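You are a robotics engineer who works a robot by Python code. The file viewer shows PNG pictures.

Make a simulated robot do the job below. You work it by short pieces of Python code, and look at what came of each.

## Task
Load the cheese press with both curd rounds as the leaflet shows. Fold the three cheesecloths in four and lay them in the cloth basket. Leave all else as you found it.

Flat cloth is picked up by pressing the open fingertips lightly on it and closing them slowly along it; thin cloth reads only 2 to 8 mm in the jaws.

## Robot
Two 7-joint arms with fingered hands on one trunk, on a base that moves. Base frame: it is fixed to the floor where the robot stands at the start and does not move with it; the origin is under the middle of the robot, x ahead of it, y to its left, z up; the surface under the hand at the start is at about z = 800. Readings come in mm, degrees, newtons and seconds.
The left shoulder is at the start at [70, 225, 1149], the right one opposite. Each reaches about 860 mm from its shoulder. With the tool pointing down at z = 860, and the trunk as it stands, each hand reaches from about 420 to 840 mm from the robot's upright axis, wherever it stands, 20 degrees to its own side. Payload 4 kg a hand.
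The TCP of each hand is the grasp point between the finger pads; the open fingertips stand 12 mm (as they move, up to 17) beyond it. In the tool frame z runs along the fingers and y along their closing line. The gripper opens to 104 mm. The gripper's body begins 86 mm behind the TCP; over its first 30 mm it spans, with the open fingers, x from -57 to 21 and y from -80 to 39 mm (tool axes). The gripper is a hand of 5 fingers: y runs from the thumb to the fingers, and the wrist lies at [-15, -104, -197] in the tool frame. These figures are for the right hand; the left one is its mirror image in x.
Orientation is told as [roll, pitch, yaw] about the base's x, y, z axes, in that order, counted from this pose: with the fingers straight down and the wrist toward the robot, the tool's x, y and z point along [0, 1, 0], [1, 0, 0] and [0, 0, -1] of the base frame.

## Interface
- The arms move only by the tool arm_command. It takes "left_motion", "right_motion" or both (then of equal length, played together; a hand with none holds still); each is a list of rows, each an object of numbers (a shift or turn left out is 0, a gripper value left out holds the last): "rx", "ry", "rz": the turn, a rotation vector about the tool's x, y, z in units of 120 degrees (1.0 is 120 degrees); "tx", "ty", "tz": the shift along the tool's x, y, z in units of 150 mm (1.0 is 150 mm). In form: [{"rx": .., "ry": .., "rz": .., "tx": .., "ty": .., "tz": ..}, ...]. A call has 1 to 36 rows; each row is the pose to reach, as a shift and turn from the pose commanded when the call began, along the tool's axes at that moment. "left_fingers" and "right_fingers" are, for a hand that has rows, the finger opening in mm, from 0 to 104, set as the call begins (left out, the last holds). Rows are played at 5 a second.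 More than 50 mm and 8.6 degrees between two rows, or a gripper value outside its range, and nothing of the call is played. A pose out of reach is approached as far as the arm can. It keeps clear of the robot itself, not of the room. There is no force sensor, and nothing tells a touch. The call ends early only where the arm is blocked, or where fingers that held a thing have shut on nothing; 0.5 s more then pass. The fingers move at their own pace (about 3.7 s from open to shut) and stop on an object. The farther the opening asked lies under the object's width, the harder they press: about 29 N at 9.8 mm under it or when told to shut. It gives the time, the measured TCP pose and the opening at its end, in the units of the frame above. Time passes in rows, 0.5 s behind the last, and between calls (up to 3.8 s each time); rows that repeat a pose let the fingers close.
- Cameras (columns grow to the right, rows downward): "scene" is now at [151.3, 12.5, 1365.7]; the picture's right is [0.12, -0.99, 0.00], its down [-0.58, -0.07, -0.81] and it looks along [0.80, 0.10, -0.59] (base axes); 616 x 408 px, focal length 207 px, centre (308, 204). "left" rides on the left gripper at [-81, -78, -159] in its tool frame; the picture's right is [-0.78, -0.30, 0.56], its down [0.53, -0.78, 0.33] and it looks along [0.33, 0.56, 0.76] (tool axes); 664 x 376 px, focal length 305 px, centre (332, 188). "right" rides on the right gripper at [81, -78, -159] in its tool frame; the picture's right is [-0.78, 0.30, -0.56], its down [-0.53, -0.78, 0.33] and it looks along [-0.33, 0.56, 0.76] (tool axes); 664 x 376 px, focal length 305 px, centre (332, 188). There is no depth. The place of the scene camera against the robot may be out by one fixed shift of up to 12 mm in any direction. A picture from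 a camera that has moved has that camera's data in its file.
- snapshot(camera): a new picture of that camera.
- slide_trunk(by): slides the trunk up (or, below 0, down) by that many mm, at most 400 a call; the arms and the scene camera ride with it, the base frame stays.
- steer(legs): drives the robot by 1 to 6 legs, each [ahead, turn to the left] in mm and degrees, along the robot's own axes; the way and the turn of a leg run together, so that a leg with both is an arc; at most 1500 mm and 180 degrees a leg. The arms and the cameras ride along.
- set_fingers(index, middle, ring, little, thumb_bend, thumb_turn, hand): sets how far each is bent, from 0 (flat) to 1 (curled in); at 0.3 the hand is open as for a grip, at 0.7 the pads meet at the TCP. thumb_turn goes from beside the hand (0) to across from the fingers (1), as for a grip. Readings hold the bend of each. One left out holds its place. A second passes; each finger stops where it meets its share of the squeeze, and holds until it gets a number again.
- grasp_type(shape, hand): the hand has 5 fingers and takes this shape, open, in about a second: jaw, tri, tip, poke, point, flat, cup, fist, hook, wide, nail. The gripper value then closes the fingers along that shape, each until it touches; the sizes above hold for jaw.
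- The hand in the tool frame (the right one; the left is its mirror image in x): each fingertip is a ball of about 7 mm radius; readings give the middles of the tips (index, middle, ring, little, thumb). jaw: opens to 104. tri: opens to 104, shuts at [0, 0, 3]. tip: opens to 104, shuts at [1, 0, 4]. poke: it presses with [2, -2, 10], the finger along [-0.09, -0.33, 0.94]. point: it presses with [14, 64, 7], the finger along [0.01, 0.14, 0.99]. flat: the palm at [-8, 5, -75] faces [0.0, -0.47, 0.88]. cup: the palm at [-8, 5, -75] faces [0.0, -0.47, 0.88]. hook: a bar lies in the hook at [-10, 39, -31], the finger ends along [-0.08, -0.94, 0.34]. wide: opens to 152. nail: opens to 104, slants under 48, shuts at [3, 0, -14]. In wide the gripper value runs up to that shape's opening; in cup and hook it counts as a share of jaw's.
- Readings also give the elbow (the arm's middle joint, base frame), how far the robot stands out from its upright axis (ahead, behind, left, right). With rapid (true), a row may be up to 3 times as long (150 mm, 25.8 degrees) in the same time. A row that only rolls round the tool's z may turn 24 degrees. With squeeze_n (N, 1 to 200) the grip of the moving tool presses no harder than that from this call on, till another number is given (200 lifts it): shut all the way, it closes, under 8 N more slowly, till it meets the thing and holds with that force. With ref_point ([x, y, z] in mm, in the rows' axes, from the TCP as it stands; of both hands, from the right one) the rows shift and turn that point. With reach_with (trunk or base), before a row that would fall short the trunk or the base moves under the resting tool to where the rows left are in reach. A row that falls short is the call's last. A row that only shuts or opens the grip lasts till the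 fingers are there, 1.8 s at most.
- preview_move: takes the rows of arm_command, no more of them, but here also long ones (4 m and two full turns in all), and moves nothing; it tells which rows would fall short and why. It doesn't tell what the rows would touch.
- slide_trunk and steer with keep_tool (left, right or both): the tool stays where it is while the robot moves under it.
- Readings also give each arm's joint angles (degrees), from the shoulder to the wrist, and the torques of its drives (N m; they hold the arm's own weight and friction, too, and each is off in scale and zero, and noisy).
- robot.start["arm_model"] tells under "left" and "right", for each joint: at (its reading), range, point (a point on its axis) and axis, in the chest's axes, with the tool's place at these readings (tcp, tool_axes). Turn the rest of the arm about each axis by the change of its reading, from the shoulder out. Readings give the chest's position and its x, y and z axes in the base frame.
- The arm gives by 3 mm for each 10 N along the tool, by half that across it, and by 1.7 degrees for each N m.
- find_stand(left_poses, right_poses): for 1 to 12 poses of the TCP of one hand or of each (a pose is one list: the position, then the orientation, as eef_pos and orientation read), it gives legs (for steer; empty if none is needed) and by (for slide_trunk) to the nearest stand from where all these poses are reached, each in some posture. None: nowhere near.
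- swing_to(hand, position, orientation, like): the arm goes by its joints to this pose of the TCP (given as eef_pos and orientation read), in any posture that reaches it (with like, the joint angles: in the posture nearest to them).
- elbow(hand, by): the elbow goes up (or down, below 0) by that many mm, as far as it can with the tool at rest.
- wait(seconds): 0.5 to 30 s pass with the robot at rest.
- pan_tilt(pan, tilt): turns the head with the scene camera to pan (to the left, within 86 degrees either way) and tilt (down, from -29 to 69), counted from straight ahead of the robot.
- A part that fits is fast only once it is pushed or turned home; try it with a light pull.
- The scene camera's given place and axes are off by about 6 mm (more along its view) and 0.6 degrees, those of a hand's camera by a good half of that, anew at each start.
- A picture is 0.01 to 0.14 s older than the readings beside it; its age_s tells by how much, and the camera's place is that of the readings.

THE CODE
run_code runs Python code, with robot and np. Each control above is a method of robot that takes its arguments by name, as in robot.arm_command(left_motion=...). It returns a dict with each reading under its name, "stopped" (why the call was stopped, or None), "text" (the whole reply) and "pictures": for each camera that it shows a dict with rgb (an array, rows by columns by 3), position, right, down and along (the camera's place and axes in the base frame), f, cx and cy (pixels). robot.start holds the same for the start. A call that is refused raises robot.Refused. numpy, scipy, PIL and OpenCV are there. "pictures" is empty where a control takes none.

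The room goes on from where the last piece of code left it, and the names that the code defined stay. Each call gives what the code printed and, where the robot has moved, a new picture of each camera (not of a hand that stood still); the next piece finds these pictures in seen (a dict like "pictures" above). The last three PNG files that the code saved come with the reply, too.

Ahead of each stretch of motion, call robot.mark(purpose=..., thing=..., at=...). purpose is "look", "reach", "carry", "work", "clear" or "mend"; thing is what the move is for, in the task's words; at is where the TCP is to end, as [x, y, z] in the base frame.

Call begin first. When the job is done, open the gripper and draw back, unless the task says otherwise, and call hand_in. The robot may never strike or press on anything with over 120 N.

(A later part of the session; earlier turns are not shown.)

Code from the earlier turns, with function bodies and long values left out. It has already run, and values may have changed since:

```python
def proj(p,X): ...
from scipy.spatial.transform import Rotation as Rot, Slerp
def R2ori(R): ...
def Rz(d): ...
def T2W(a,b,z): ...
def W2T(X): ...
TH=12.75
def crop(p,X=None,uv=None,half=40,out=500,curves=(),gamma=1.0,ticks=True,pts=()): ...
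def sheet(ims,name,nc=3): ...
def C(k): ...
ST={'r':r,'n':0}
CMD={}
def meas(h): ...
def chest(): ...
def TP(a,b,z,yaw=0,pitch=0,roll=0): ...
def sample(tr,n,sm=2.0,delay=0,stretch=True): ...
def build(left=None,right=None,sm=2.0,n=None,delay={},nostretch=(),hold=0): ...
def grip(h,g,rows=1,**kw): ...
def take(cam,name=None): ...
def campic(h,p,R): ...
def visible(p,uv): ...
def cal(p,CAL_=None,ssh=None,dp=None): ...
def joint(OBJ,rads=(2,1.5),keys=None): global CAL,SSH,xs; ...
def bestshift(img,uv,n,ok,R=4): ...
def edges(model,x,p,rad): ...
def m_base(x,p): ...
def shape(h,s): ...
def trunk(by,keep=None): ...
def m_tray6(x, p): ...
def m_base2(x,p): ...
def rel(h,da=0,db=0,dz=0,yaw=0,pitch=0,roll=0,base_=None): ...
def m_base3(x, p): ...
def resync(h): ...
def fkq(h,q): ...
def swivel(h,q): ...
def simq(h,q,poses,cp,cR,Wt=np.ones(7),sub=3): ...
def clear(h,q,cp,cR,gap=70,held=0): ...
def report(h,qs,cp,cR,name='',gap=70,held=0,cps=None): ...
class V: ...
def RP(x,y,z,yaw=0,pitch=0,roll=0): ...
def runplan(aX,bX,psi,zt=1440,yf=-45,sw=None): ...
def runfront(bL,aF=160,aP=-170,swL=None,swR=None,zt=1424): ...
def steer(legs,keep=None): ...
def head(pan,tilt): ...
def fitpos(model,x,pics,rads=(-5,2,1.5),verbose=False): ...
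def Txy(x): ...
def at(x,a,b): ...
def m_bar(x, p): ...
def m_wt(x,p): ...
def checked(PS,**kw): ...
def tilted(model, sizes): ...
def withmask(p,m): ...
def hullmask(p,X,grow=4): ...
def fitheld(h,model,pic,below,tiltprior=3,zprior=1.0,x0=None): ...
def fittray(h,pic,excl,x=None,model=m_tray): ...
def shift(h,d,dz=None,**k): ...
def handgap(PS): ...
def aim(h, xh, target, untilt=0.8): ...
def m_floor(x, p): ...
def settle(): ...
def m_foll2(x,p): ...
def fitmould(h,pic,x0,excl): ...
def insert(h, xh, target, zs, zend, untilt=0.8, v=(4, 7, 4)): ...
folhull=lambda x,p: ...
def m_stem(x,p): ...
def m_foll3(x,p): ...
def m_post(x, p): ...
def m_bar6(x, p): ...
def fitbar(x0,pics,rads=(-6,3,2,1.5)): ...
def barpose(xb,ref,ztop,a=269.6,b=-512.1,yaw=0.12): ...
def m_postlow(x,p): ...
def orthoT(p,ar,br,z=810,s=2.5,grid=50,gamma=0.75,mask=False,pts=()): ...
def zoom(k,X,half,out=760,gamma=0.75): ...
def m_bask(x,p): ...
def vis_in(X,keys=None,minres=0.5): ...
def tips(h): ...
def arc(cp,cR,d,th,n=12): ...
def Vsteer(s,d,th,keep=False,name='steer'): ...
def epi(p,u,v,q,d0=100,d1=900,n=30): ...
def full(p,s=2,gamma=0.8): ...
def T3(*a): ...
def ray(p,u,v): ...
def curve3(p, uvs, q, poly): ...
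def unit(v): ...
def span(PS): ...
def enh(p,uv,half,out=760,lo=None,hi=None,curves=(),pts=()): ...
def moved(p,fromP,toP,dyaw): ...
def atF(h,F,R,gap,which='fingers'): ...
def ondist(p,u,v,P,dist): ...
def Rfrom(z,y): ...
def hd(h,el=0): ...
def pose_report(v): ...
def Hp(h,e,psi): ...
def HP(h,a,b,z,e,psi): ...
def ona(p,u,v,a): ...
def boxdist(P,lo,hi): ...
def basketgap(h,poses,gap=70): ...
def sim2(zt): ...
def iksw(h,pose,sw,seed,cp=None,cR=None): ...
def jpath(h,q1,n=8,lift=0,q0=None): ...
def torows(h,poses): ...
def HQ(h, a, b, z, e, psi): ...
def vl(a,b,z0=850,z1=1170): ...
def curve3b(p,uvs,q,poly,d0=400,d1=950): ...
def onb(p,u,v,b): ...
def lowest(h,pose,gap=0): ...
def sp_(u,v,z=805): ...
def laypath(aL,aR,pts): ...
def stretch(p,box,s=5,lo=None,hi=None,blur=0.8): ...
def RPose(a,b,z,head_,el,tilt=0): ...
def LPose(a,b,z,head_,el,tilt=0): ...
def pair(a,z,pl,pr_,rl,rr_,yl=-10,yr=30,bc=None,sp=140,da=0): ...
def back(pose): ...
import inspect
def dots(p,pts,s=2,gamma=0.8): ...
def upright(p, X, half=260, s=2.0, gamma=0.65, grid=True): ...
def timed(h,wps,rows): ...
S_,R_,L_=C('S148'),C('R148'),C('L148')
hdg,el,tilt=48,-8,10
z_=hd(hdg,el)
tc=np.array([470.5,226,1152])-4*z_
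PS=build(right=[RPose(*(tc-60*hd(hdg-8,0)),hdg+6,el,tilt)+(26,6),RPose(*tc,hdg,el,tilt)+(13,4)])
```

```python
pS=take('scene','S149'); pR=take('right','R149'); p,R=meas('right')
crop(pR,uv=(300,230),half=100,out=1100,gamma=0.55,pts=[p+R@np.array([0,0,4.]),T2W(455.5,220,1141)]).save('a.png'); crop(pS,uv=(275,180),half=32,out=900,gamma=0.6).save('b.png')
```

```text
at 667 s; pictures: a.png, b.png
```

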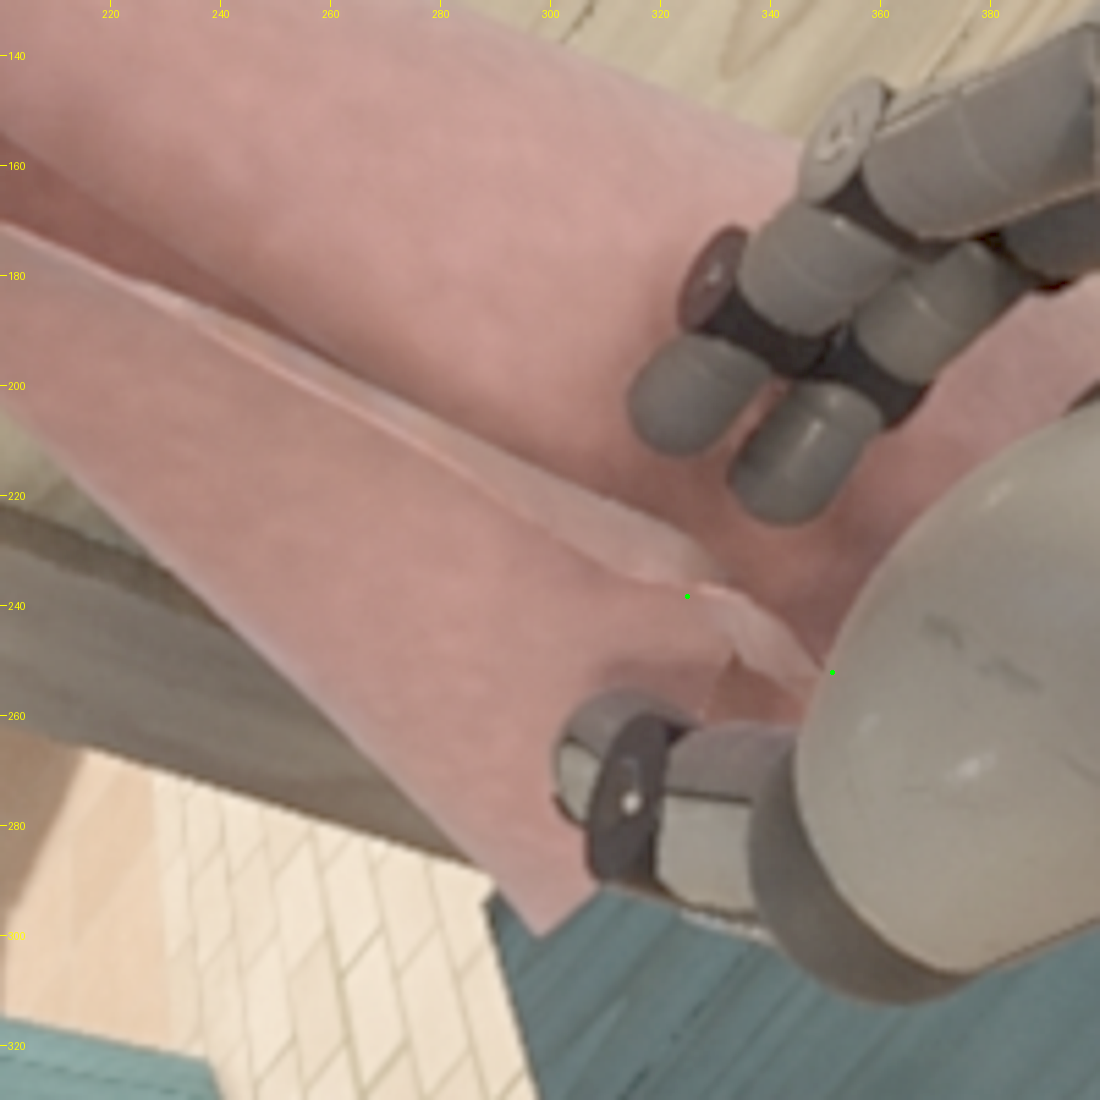

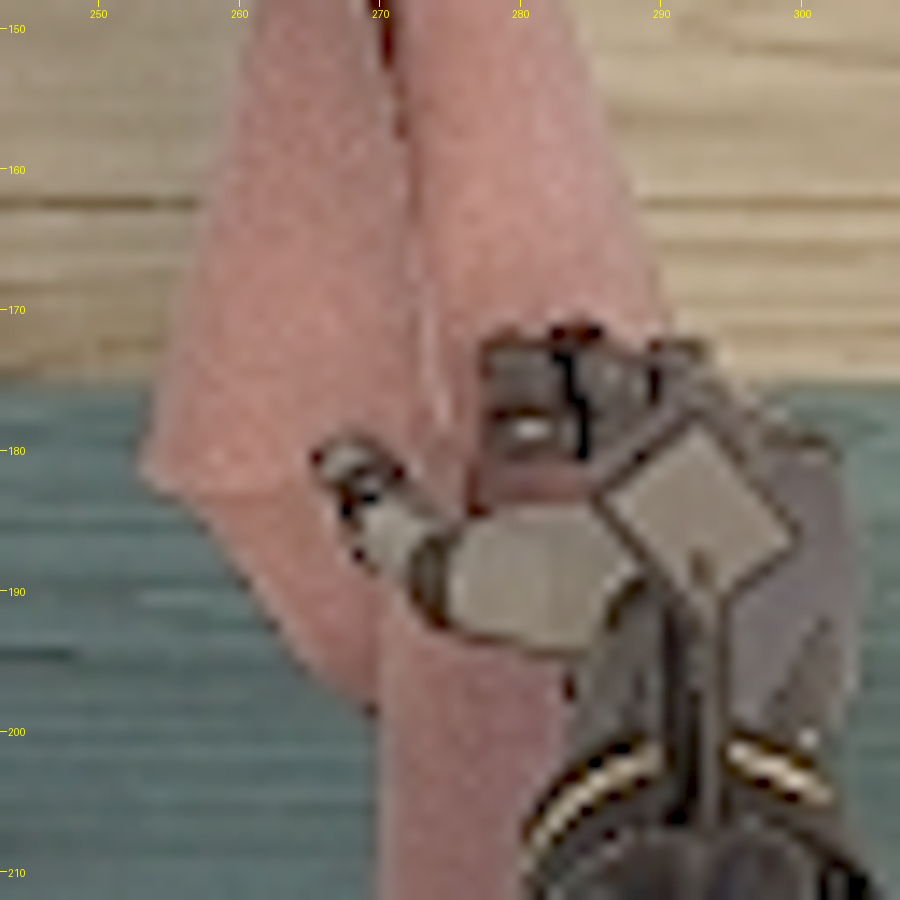

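```python
grip('right',0,rows=6,squeeze_n=15); print(ST['r']['right_fingertips'])
```

```text
t 669.9 chest [-161.2, 86.4, 1372.4] hd 12.91
right T [ 468.4  222.7 1152.5] oriT [ 81.7   9.9 -43.4] err [ 0.6 -0.3 -0.1] gap 0.0 q [ 62  13 -92  97 163  74   4] elbT [ 218 -158 1217]
[[8.0, 0.7, 3.5], [-10.0, -4.0, 3.0], [-24.8, -4.9, -65.5], [-36.7, -4.4, -70.3], [1.0, -6.6, 4.1]]
at 670 s; pictures: scene, right
```

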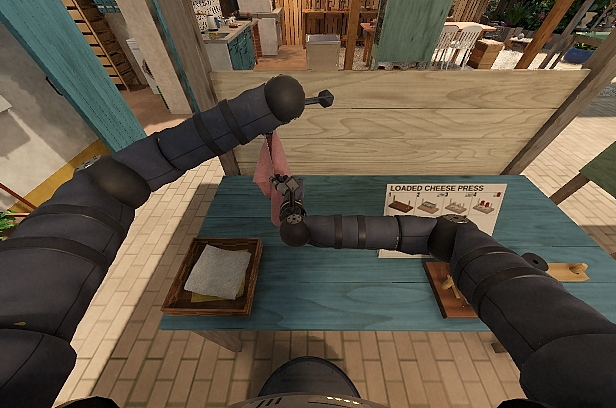

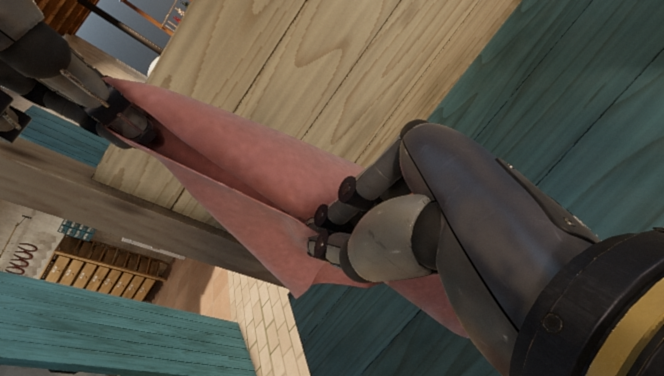

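```python
pR=take('right','R150'); p,R=meas('right')
crop(pR,uv=(300,230),half=100,out=1000,gamma=0.55).save('a.png'); print(np.linalg.norm(meas('left')[0]-meas('right')[0]))
```

```text
133.26473652095666
at 671 s; pictures: a.png
```

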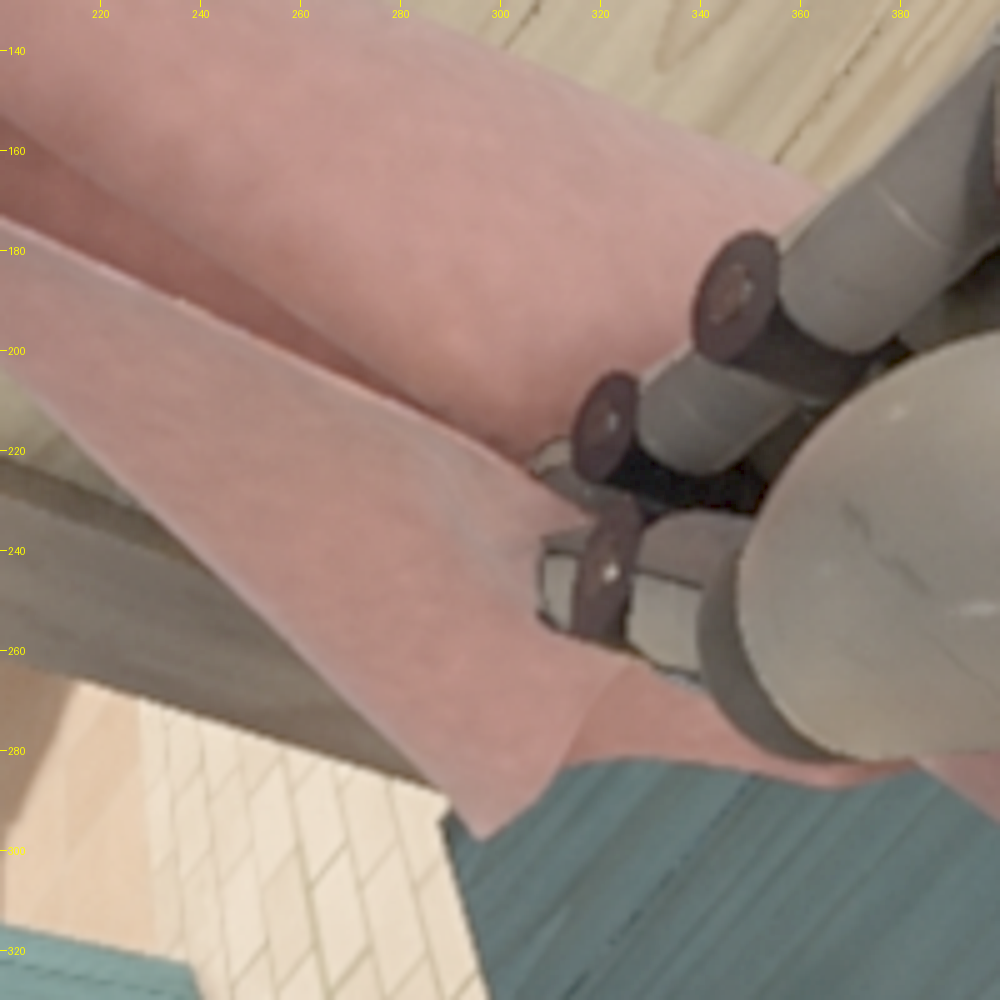

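```python
rows=[8,6,6]
wl=[TP(488,236,1280,10,-18,-25),TP(437,205,1278,0,-10,-55),TP(392,146,1272,-5,0,-70)]
for r1,r2 in [(RPose(450,158,1196,98,-20,8),TP(415,90,1275,18,-14,38)),(RPose(450,158,1196,108,-22,8),TP(415,90,1275,25,-12,38)),(RPose(450,158,1196,88,-20,8),TP(415,90,1275,10,-18,38))]:
    wr=[r1,r2,TP(378,60,1350,20,-22,8)]
    PS=build(left=timed('left',wl,rows),right=timed('right',wr,rows))
    print(len(PS['left']),handgap(PS),np.round([np.linalg.norm(a[0]-b[0]) for a,b in zip(PS['left'],PS['right'])]))
    cp,cR=chest()
    for h,v in PS.items():
        qs=simq(h,ST['r'][h+'_joint angles'],v,cp,cR,sub=2); report(h,qs,cp,cR,h)
        if h=='right': print(np.round(np.array(qs)[::3]).astype(int))
    print(robot.preview_move(**{h+'_motion':torows(h,v) for h,v in PS.items()})['text'][:200])
```

```text
22 70.96468027662038 [132. 130. 126. 123. 121. 120. 119. 120. 119. 115. 112. 110. 110. 113.
 114. 113. 110. 109. 110. 112. 116. 117.]
left         arm leaf 469 post 623 | hand leaf 368 post 560 wall 391 | marg 9 J6 | L 376-470 | sw 58..72 end 58 [ 46  44 -43 115  71 -39  74]
right        arm leaf 252 post 230 | hand leaf 247 post 370 wall 445 | marg -25 J5 | L 330-450 | sw 75..161 end 161 [ 166   13 -158  125  190   13  -20]
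[[  62   14  -92   98  164   73    4]
 [  69   27  -95  104  170   51   -2]
 [  81   35 -102  102  180   22   -9]
 [  98   37 -116   99  185    2  -13]
 [ 117   38 -130  107  182    3  -18]
 [ 137   34 -143  114  181    5  -21]
 [ 155   22 -154  122  186   11  -20]
 [ 166   13 -158  125  190   13  -20]]
right hand would fall short: row 4, 5, 6, 7, 8, 9, 10, 11, 12, 13, 14, 15, 16, 17, 18, 19, 20, 21, 22 (row 4: joint 5 at its end (1 is at the shoulder); short by 11.0 mm and 7.0 degrees; another postu
22 67.93591785326265 [132. 130. 126. 123. 121. 120. 119. 120. 119. 115. 112. 110. 110. 113.
 114. 113. 110. 109. 110. 112. 116. 117.]
left         arm leaf 469 post 623 | hand leaf 368 post 560 wall 391 | marg 9 J6 | L 376-470 | sw 58..72 end 58 [ 46  44 -43 115  71 -39  74]
right        arm leaf 233 post 229 | hand leaf 232 post 371 wall 440 | marg -17 J5 | L 330-479 | sw 75..164 end 164 [ 167   11 -160  125  178   12   -7]
[[  62   14  -92   98  164   72    4]
 [  71   28  -95  103  171   45   -3]
 [  85   35 -106   98  181   11  -10]
 [  99   34 -118   91  179  -12  -11]
 [ 115   37 -128  100  172  -10  -13]
 [ 134   35 -141  110  168   -4  -12]
 [ 156   22 -155  120  173    8   -8]
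 [ 167   11 -160  125  178   12   -7]]
right hand would fall short: row 3, 4, 5, 6, 7, 8, 9, 10, 11, 12, 13, 14, 15, 16, 17, 18, 19, 20, 21, 22 (row 3: joint 5 at its end (1 is at the shoulder); short by 4.0 mm and 3.0 degrees; another pos
22 70.0193805206336 [132. 130. 126. 123. 121. 120. 119. 120. 119. 115. 112. 110. 110. 113.
 114. 113. 110. 109. 110. 112. 116. 117.]
left         arm leaf 469 post 623 | hand leaf 368 post 560 wall 391 | marg 9 J6 | L 376-470 | sw 58..72 end 58 [ 46  44 -43 115  71 -39  74]
right        arm leaf 279 post 229 | hand leaf 252 post 377 wall 447 | marg -47 J5 | L 330-450 | sw 74..154 end 154 [ 163   19 -153  125  212   15  -46]
[[  62   14  -92   98  164   73    4]
 [  68   25  -94  105  170   56   -2]
 [  78   34  -98  106  181   34  -10]
 [  94   39 -111  106  190   19  -19]
 [ 113   41 -125  114  193   19  -31]
 [ 133   38 -138  120  198   19  -40]
 [ 152   27 -148  124  207   18  -44]
 [ 163   19 -153  125  212   15  -46]]
right hand would fall short: row 4, 5, 6, 7, 8, 9, 10, 11, 12, 13, 14, 15, 16, 17, 18, 19, 20, 21, 22 (row 4: joint 5 at its end (1 is at the shoulder); short by 9.0 mm and 5.0 degrees; another postur
at 671 s; pictures: scene
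```

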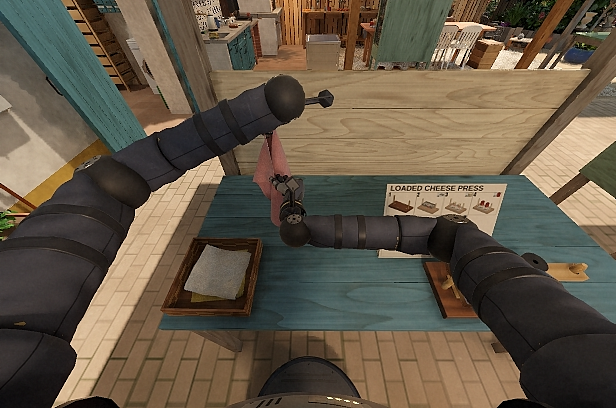

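```python
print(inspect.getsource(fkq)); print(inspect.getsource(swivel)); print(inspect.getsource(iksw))
from scipy.optimize import least_squares
cp,cR=chest(); q0=np.array(ST['r']['right_joint angles'],float)
tgt=TP(378,60,1350,20,-22,8)
for sw in (60,70,80):
    print(sw,np.round(iksw('right',tgt,sw,np.array([90,45,-70,125,45,-80,60.]))))
```

```text
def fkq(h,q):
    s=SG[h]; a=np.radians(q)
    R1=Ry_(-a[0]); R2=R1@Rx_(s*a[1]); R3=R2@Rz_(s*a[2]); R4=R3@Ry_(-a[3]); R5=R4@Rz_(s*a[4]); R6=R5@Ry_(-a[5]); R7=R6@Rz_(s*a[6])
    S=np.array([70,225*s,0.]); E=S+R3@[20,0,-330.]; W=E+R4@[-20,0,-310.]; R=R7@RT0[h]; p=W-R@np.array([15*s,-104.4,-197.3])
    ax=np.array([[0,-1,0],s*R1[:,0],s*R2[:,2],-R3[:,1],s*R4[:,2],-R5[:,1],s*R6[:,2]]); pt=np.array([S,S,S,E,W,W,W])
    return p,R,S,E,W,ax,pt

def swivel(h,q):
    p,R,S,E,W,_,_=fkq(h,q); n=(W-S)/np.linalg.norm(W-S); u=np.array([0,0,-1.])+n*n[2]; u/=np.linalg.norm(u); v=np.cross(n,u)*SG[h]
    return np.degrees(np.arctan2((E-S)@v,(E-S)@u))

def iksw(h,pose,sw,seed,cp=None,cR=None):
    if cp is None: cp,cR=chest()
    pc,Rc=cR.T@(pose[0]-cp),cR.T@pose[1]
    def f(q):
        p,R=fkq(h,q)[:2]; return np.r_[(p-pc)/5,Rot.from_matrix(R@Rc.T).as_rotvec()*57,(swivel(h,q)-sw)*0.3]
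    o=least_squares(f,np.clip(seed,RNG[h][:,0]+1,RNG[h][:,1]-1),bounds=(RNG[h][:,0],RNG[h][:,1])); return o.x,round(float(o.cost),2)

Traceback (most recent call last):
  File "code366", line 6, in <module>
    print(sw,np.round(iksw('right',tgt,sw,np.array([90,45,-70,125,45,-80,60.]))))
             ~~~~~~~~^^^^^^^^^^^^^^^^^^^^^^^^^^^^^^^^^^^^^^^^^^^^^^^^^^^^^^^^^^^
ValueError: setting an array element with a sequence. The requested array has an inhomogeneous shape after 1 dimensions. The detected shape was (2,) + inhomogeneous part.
at 671 s; pictures: none, as the robot has not moved
```

```python
q1,c=iksw('right',tgt,70,np.array([90,45,-70,125,45,-80,60.])); print(np.round(q1),c)
from scipy.interpolate import PchipInterpolator as PI
def wristpath(h,ts,ps,ws,sws,n):
    fp=PI(ts,np.array(ps)); fw=PI(ts,np.array(ws)); fs=PI(ts,sws); q=np.array(ST['r'][h+'_joint angles'],float); out=[]; qs=[]
    for i in range(1,n+1):
        x=i/n; t=x-np.sin(2*np.pi*x)/(2*np.pi)*0.5
        pc=cR.T@(T2W(*fp(t))-cp)
        def f(u):
            qq=np.r_[u,fw(t)]; return np.r_[(fkq(h,qq)[0]-pc),(swivel(h,qq)-fs(t))]
        u=least_squares(f,q[:4]).x; q=np.r_[u,fw(t)]; p_,R_=fkq(h,q)[:2]; out.append((cp+cR@p_,cR@R_)); qs.append(q)
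    return out,qs
sw0=swivel('right',q0); print(sw0)
ts=[0,0.4,0.7,1]
ps=[W2T(CMD['right'][0]),(450,158,1196),(415,90,1275),(378,60,1350)]
out,qs=wristpath('right',ts,ps,[q0[4:],(135,5,10),(85,-42,32),q1[4:]],[sw0,68,68,70],22)
for (p_,R_),q in zip(out,qs): print(np.round(W2T(p_)),np.round(R2ori(Rz(-TH)@R_)),np.round(q))
print([round(np.degrees(Rot.from_matrix(a[1].T@b[1]).magnitude()),1) for a,b in zip([CMD['right']]+out,out)])
```

```text
[ 83.  42. -57. 125.  55. -79.  59.] 0.0
74.29059476629502
[ 468.  220. 1153.] [ 83.  11. -41.] [ 61.  15. -90.  98. 163.  70.   4.]
[ 467.  217. 1154.] [ 84.  12. -38.] [ 60.  17. -89.  99. 162.  66.   4.]
[ 467.  213. 1156.] [ 85.  13. -34.] [ 59.  20. -88. 100. 161.  61.   4.]
[ 466.  208. 1158.] [ 87.  13. -31.] [ 57.  22. -86. 100. 159.  55.   5.]
[ 464.  202. 1162.] [ 89.  13. -26.] [ 55.  25. -83. 101. 157.  48.   5.]
[ 462.  195. 1167.] [ 91.  12. -22.] [ 53.  27. -81. 101. 154.  40.   6.]
[ 460.  186. 1173.] [ 92.   9. -17.] [ 51.  30. -77. 100. 150.  31.   7.]
[ 456.  176. 1181.] [ 93.   5. -11.] [ 50.  32. -74.  99. 144.  21.   8.]
[ 452.  164. 1191.] [91.  1. -6.] [ 49.  34. -70.  98. 138.  11.   9.]
[ 448.  151. 1202.] [87. -5.  1.] [ 49.  37. -66.  97. 131.  -0.  11.]
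[ 441.  135. 1218.] [ 78. -11.   8.] [ 51.  39. -63.  97. 120. -11.  15.]
[ 432.  117. 1237.] [ 65. -17.  16.] [ 56.  42. -60.  99. 107. -22.  20.]
[ 423.  102. 1257.] [ 51. -19.  23.] [ 61.  44. -59. 102.  95. -32.  26.]
[ 415.   90. 1274.] [ 39. -19.  27.] [ 66.  45. -58. 106.  85. -42.  32.]
[ 408.   83. 1289.] [ 30. -19.  29.] [ 70.  45. -58. 110.  78. -49.  36.]
[ 402.   76. 1302.] [ 22. -18.  29.] [ 74.  45. -58. 113.  72. -56.  41.]
[ 397.   71. 1313.] [ 17. -18.  28.] [ 76.  45. -57. 116.  68. -62.  45.]
[ 392.   67. 1323.] [ 14. -19.  27.] [ 78.  44. -57. 119.  64. -67.  49.]
[ 388.   64. 1331.] [ 11. -20.  25.] [ 80.  43. -57. 121.  61. -70.  52.]
[ 384.   62. 1338.] [ 10. -20.  23.] [ 81.  43. -57. 123.  58. -74.  55.]
[ 381.   61. 1344.] [  9. -21.  22.] [ 82.  42. -57. 124.  56. -76.  57.]
[ 378.   60. 1350.] [  8. -22.  20.] [ 83.  42. -57. 125.  55. -79.  59.]
[np.float64(3.1), np.float64(3.1), np.float64(3.3), np.float64(3.7), np.float64(4.2), np.float64(4.8), np.float64(5.6), np.float64(6.5), np.float64(7.7), np.float64(9.3), np.float64(12.2), np.float64(14.3), np.float64(14.2), np.float64(11.6), np.float64(8.8), np.float64(7.2), np.float64(5.7), np.float64(4.4), np.float64(3.5), np.float64(2.8), np.float64(2.4), np.float64(2.1)]
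at 671 s; pictures: none, as the robot has not moved
```

```python
def resample2(A_,B_,v=30,w=6.0,sm=2.0):
    T=[0.]
    for i in range(1,len(A_)):
        T.append(T[-1]+max(max(np.linalg.norm(X[i][0]-X[i-1][0])/v,np.degrees(Rot.from_matrix(X[i-1][1].T@X[i][1]).magnitude())/w) for X in (A_,B_)))
    n=int(np.ceil(T[-1]+sm))
    return [sample((np.array(T),np.array([x[0] for x in X]),Rot.from_matrix(np.array([x[1] for x in X]))),n,sm) for X in (A_,B_)]
Rr=[CMD['right']]+out
ph=PI([0,5,9,11,13,15,22],[5.2,12,28,45,70,92,135])(np.arange(23))
Lo=PI([5.2,45,90,135],[[5,-22,25],[-25,-18,10],[-55,-10,0],[-70,0,-5]])
Lr=[CMD['left']]
for i in range(1,23):
    da=np.interp(i,[0,10,22],[52,35,12]); L0=np.interp(i,[0,6,22],[133,126,122]); rr=np.sqrt(L0**2-da**2)
    k=W2T(Rr[i][0])+[da,rr*np.sin(np.radians(ph[i])),rr*np.cos(np.radians(ph[i]))]; o=Lo(ph[i])
    Lr.append(TP(*k,o[2],o[1],o[0]))
a_,b_=resample2(Lr,Rr); PS={'left':a_,'right':b_}
print(len(a_),handgap(PS),np.round([np.linalg.norm(x[0]-y[0]) for x,y in zip(a_,b_)]))
print([np.round(W2T(x[0])).astype(int).tolist() for x in a_[::3]])
for h,v in PS.items():
    qs=simq(h,ST['r'][h+'_joint angles'],v,cp,cR,sub=2); report(h,qs,cp,cR,h)
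    if h=='right': print(np.round(np.array(qs)[::3]).astype(int))
print(robot.preview_move(**{h+'_motion':torows(h,v) for h,v in PS.items()})['text'][:400])
```

```text
26 76.68859611766032 [133. 131. 129. 127. 126. 126. 125. 125. 125. 125. 124. 124. 124. 124.
 124. 124. 124. 123. 123. 123. 123. 123. 122. 122. 122. 122.]
[[519, 234, 1275], [508, 227, 1279], [494, 222, 1292], [482, 221, 1300], [469, 219, 1303], [456, 216, 1299], [441, 209, 1290], [421, 190, 1277], [394, 150, 1264]]
left         arm leaf 464 post 618 | hand leaf 364 post 555 wall 391 | marg 8 J6 | L 375-473 | sw 57..72 end 57 [ 44  43 -42 116  70 -39  72]
right        arm leaf 213 post 182 | hand leaf 211 post 314 wall 445 | marg 0 J5 | L 330-455 | sw 63..80 end 79 [ 93  46 -69 125  57 -71  64]
[[ 62  14 -92  98 163  73   5]
 [ 62  25 -92 101 157  50  13]
 [ 59  34 -87  99 136  26  24]
 [ 49  37 -66  97 109  -1  32]
 [ 51  40 -58  98 108 -19  22]
 [ 62  45 -62 101 100 -27  25]
 [ 73  48 -66 107  87 -38  34]
 [ 84  48 -69 115  72 -53  47]
 [ 93  46 -69 124  59 -69  63]]
every row is in reach
left fingertips at the last pose, as now bent (base frame): [[350.0, 221.0, 1272.0], [351.0, 226.0, 1256.0], [334.0, 297.0, 1263.0], [333.0, 306.0, 1254.0], [343.0, 224.0, 1263.0]]
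right fingertips at the last pose, as now bent (base frame): [[353.0, 150.0, 1348.0], [359.0, 133.0, 1344.0], [351.0, 98.0, 1405.0], [357.0, 87.0, 1407.0], [351.0, 141.0, 1344.0]]
at 671 s; pictures: scene
```

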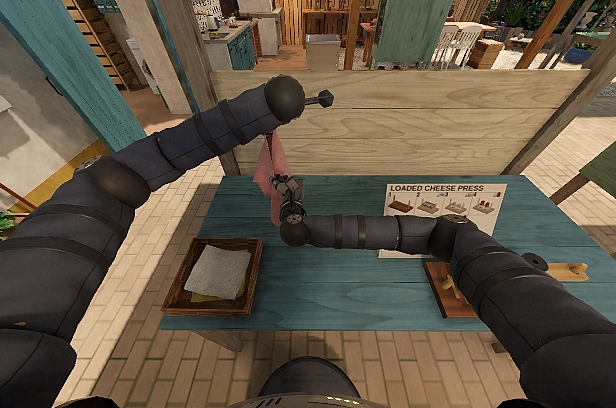

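```python
robot.mark(purpose='carry',thing='pink cheesecloth',at=list(map(float,T2W(378,60,1350))))
checked(PS); print(ST['r']['left_fingertips'],ST['r']['right_fingertips'])
```

```text
left(26)     arm leaf 464 post 618 | hand leaf 364 post 555 wall 391 | marg 8 J6 | L 375-473 | sw 57..72 end 57 [ 44  43 -42 116  70 -39  72]
right(26)    arm leaf 213 post 182 | hand leaf 211 post 314 wall 445 | marg 0 J5 | L 330-455 | sw 63..80 end 79 [ 93  46 -69 125  57 -71  64]
t 676.2 chest [-161.3, 86.4, 1372.4] hd 12.91
left T [ 390.8  145.5 1266.1] oriT [-70.4  -0.2  -4.7] err [ 0.8 -0.3  1.9] gap 0.0 q [ 44  44 -42 116  70 -38  73] elbT [ 113  564 1205]
right T [ 378.6   60.4 1348.4] oriT [  8.1 -22.   19.8] err [ 0.6  0.4 -1.6] gap 0.0 q [ 96  46 -73 125  58 -70  66] elbT [ 173 -329 1403]
[[-9.3, 0.0, 4.3], [5.6, 3.1, 6.3], [25.0, -5.3, -65.4], [36.8, -5.6, -71.4], [-1.1, -6.1, 4.2]] [[9.0, 5.6, 4.9], [-10.4, -8.6, -0.7], [-25.0, -4.7, -66.6], [-36.7, -4.4, -70.3], [2.1, -0.8, 2.1]]
at 676 s; pictures: scene, right, left
```

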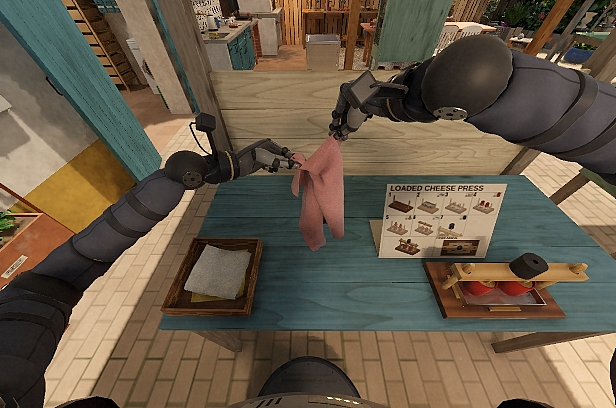

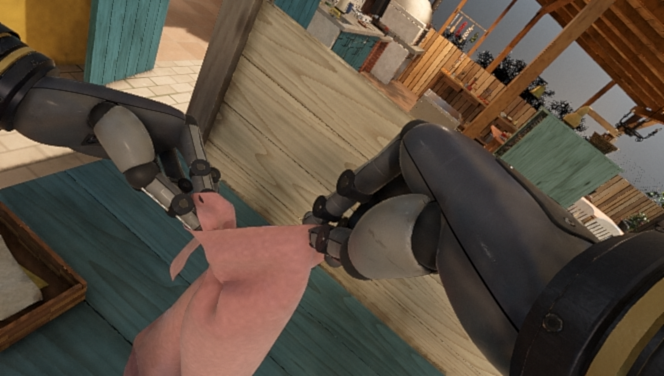

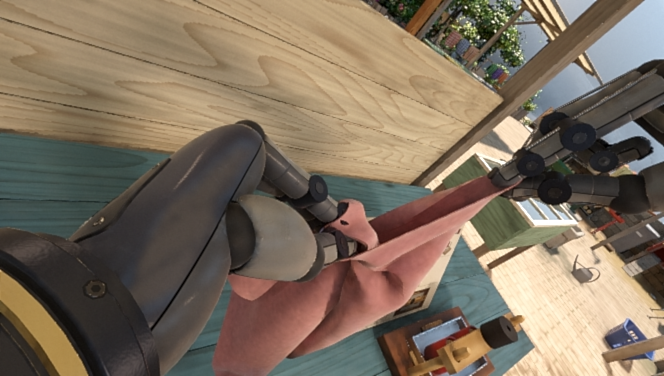

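```python
pS=take('scene','S151'); pR=take('right','R151'); pL=take('left','L151')
crop(pS,uv=(310,185),half=90,out=1100,gamma=0.7).save('a.png'); full(pR,2.2,0.6).save('b.png'); full(pL,2.2,0.6).save('c.png')
```

```text
at 678 s; pictures: a.png, b.png, c.png
```

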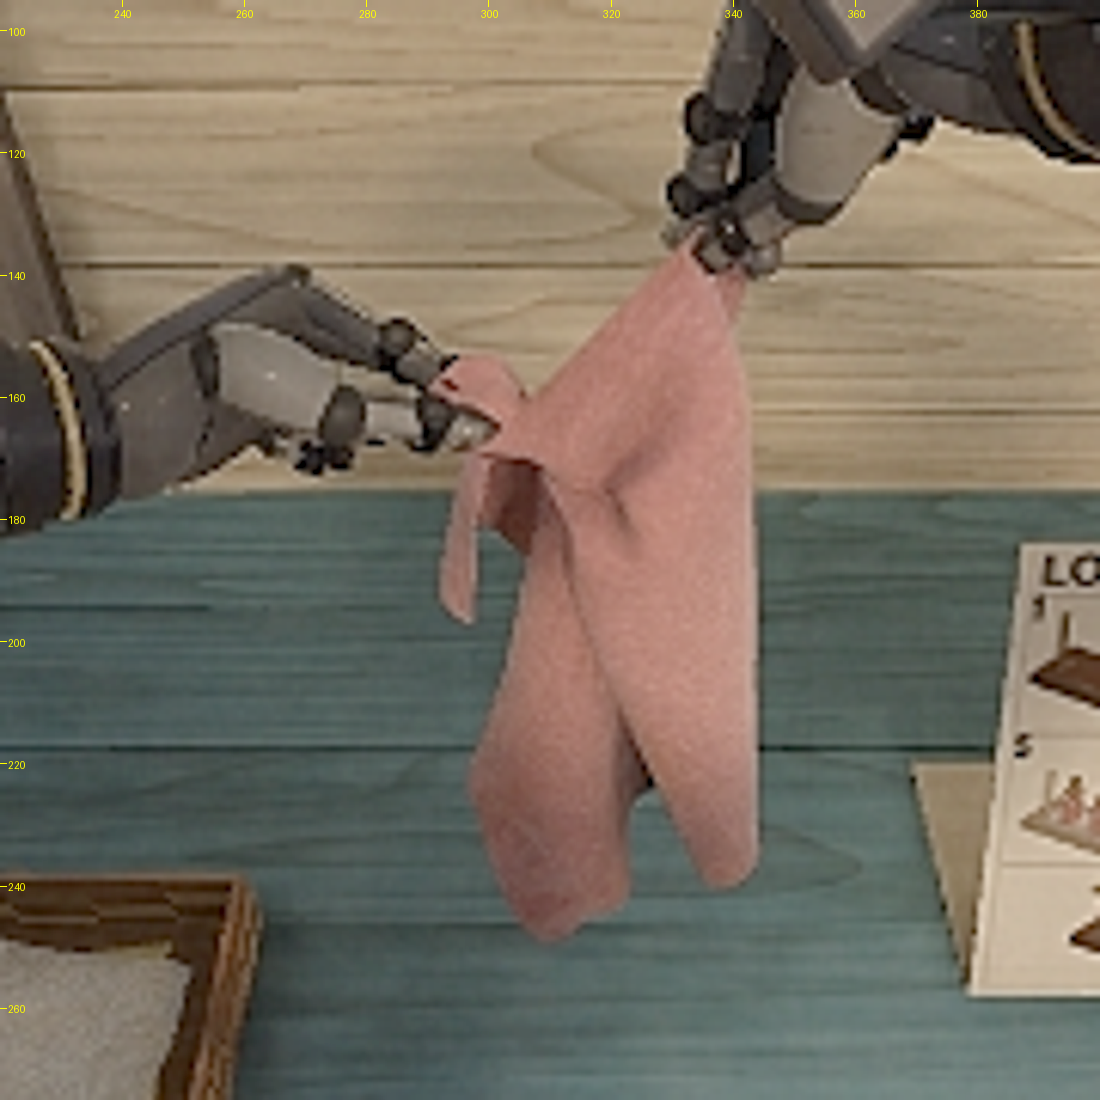

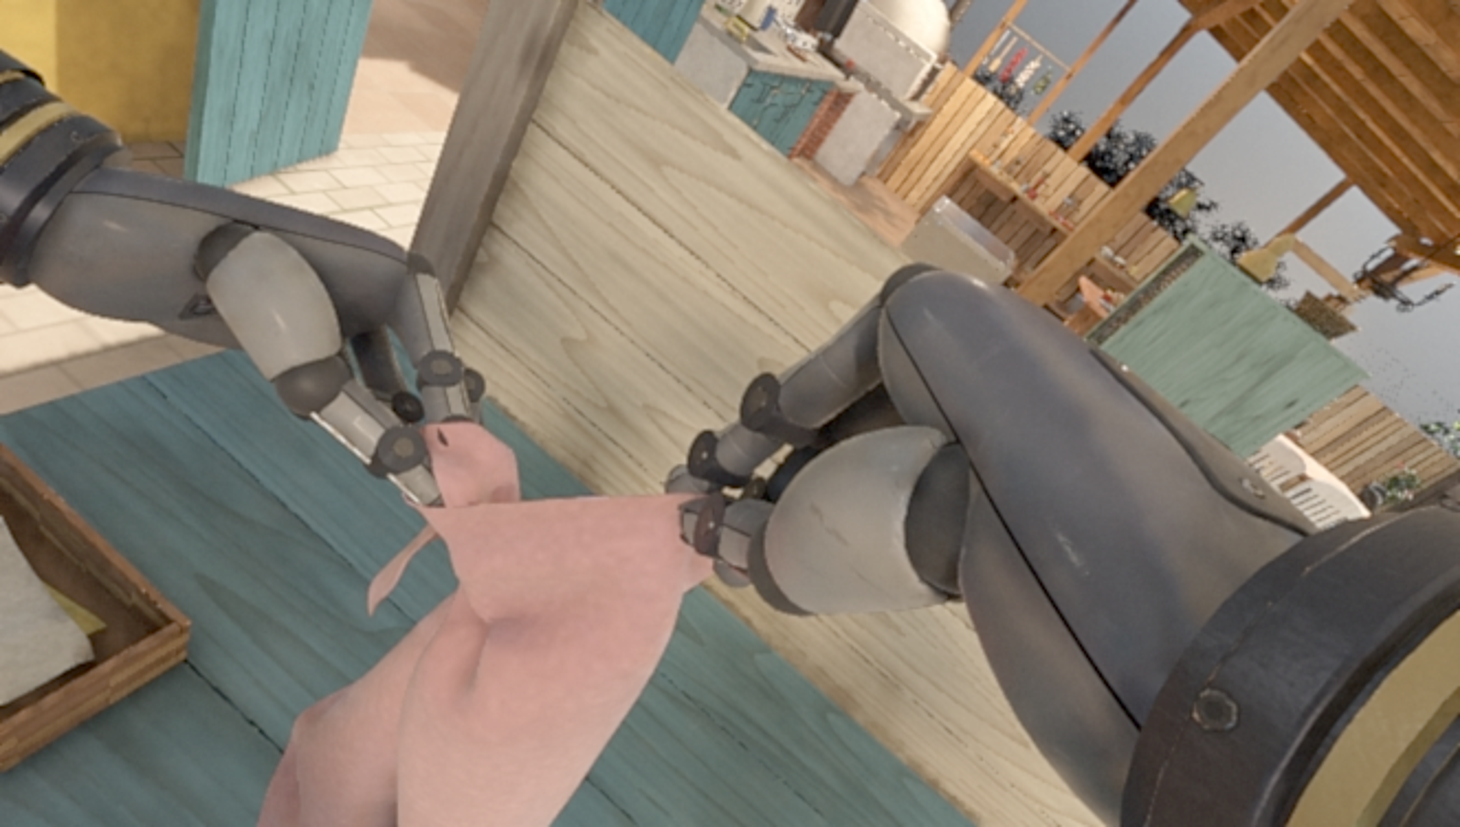

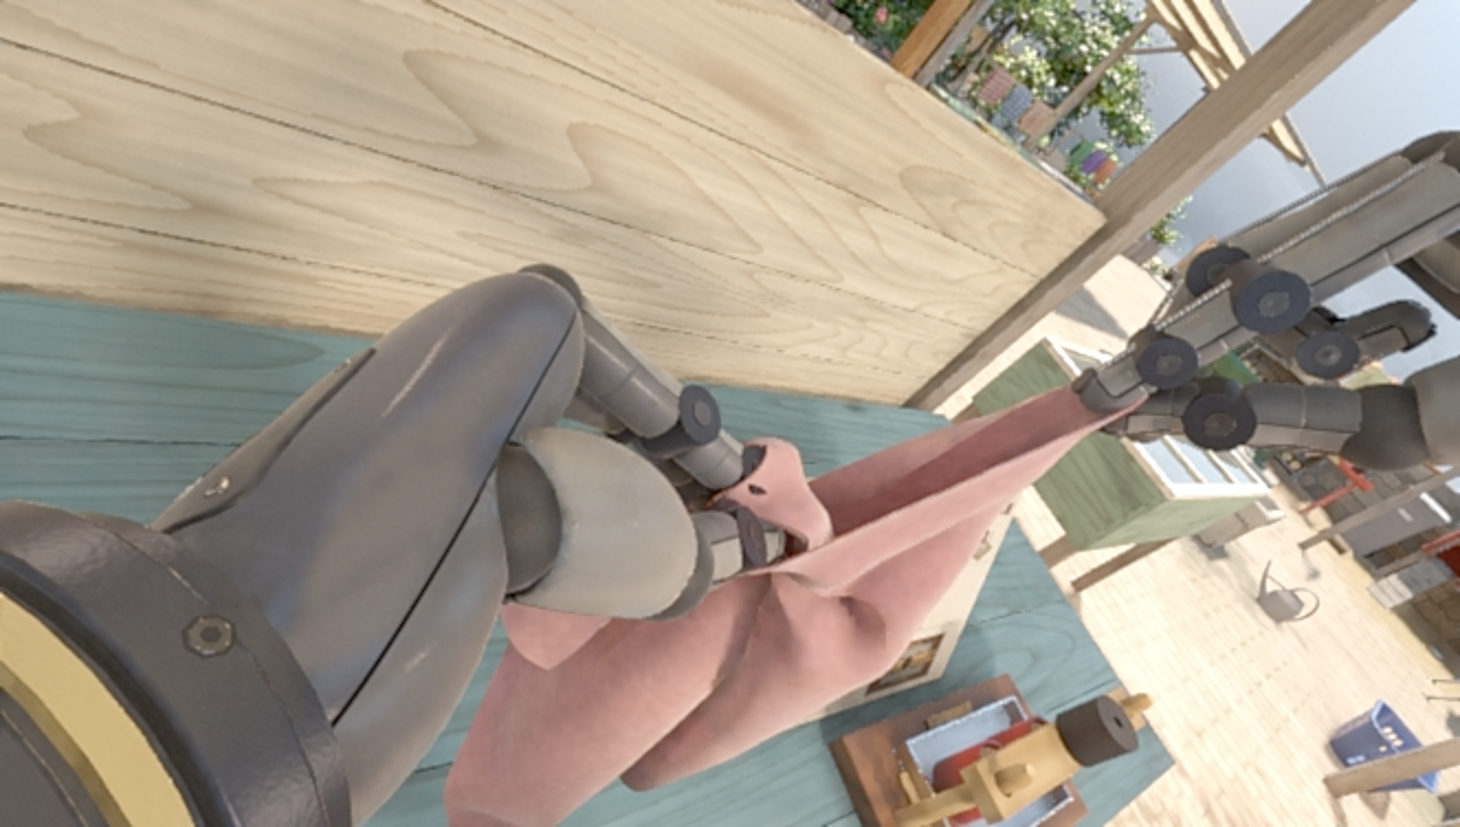

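```python
wl=[TP(393,200,1262,-6,0,-70)+(20,6),LPose(400,275,1170,-102,-17,6)+(32,6),LPose(405,270,1060,-108,-14,8)+(32,6)]
PS=build(left=wl,delay={'left':4})
robot.mark(purpose='reach',thing='second corner of the pink cheesecloth',at=list(map(float,T2W(390,130,1040))))
checked(PS,lf=46); print(ST['r']['right_fingertips'])
```

```text
left(16)     arm leaf 567 post 715 | hand leaf 364 post 555 wall 483 | marg 28 J4 | L 375-526 | sw 55..62 end 55 [ 26  39 -31  77 119 -56   3]
t 682.2 chest [-161.4, 86.3, 1372.3] hd 12.91
left T [ 405.2  269.3 1059.4] oriT [-76.1   7.7 -16.1] err [ 0.2 -0.7 -0.6] gap 44.8 q [ 26  39 -31  77 120 -56   3] elbT [  62  545 1144]
[[9.0, 5.6, 4.9], [-10.4, -8.6, -0.7], [-25.0, -4.7, -66.6], [-36.7, -4.4, -70.3], [2.1, -0.8, 2.1]]
at 682 s; pictures: scene, left
```

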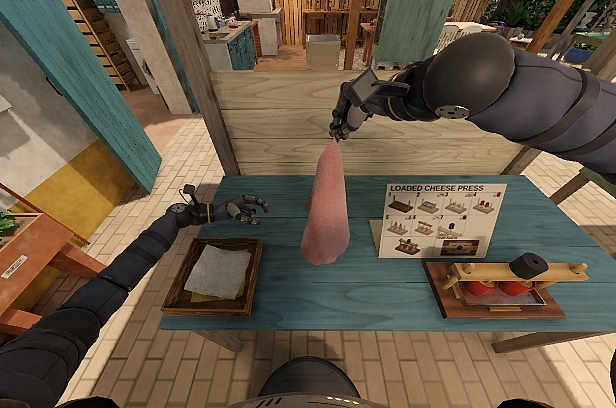

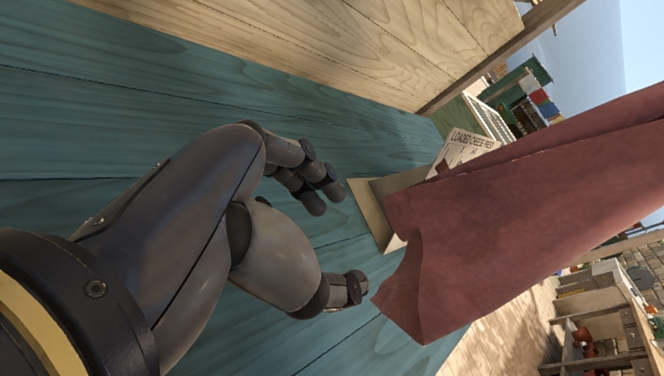

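```python
pS=take('scene','S152'); pR=take('right','R152'); pL=take('left','L152')
crop(pS,uv=(325,190),half=85,out=1100,gamma=0.7).save('a.png'); upright(pL,T2W(378,60,1100),240,2.2).save('b.png'); full(pR,2.2,0.6).save('c.png')
```

```text
at 683 s; pictures: a.png, b.png, c.png
```

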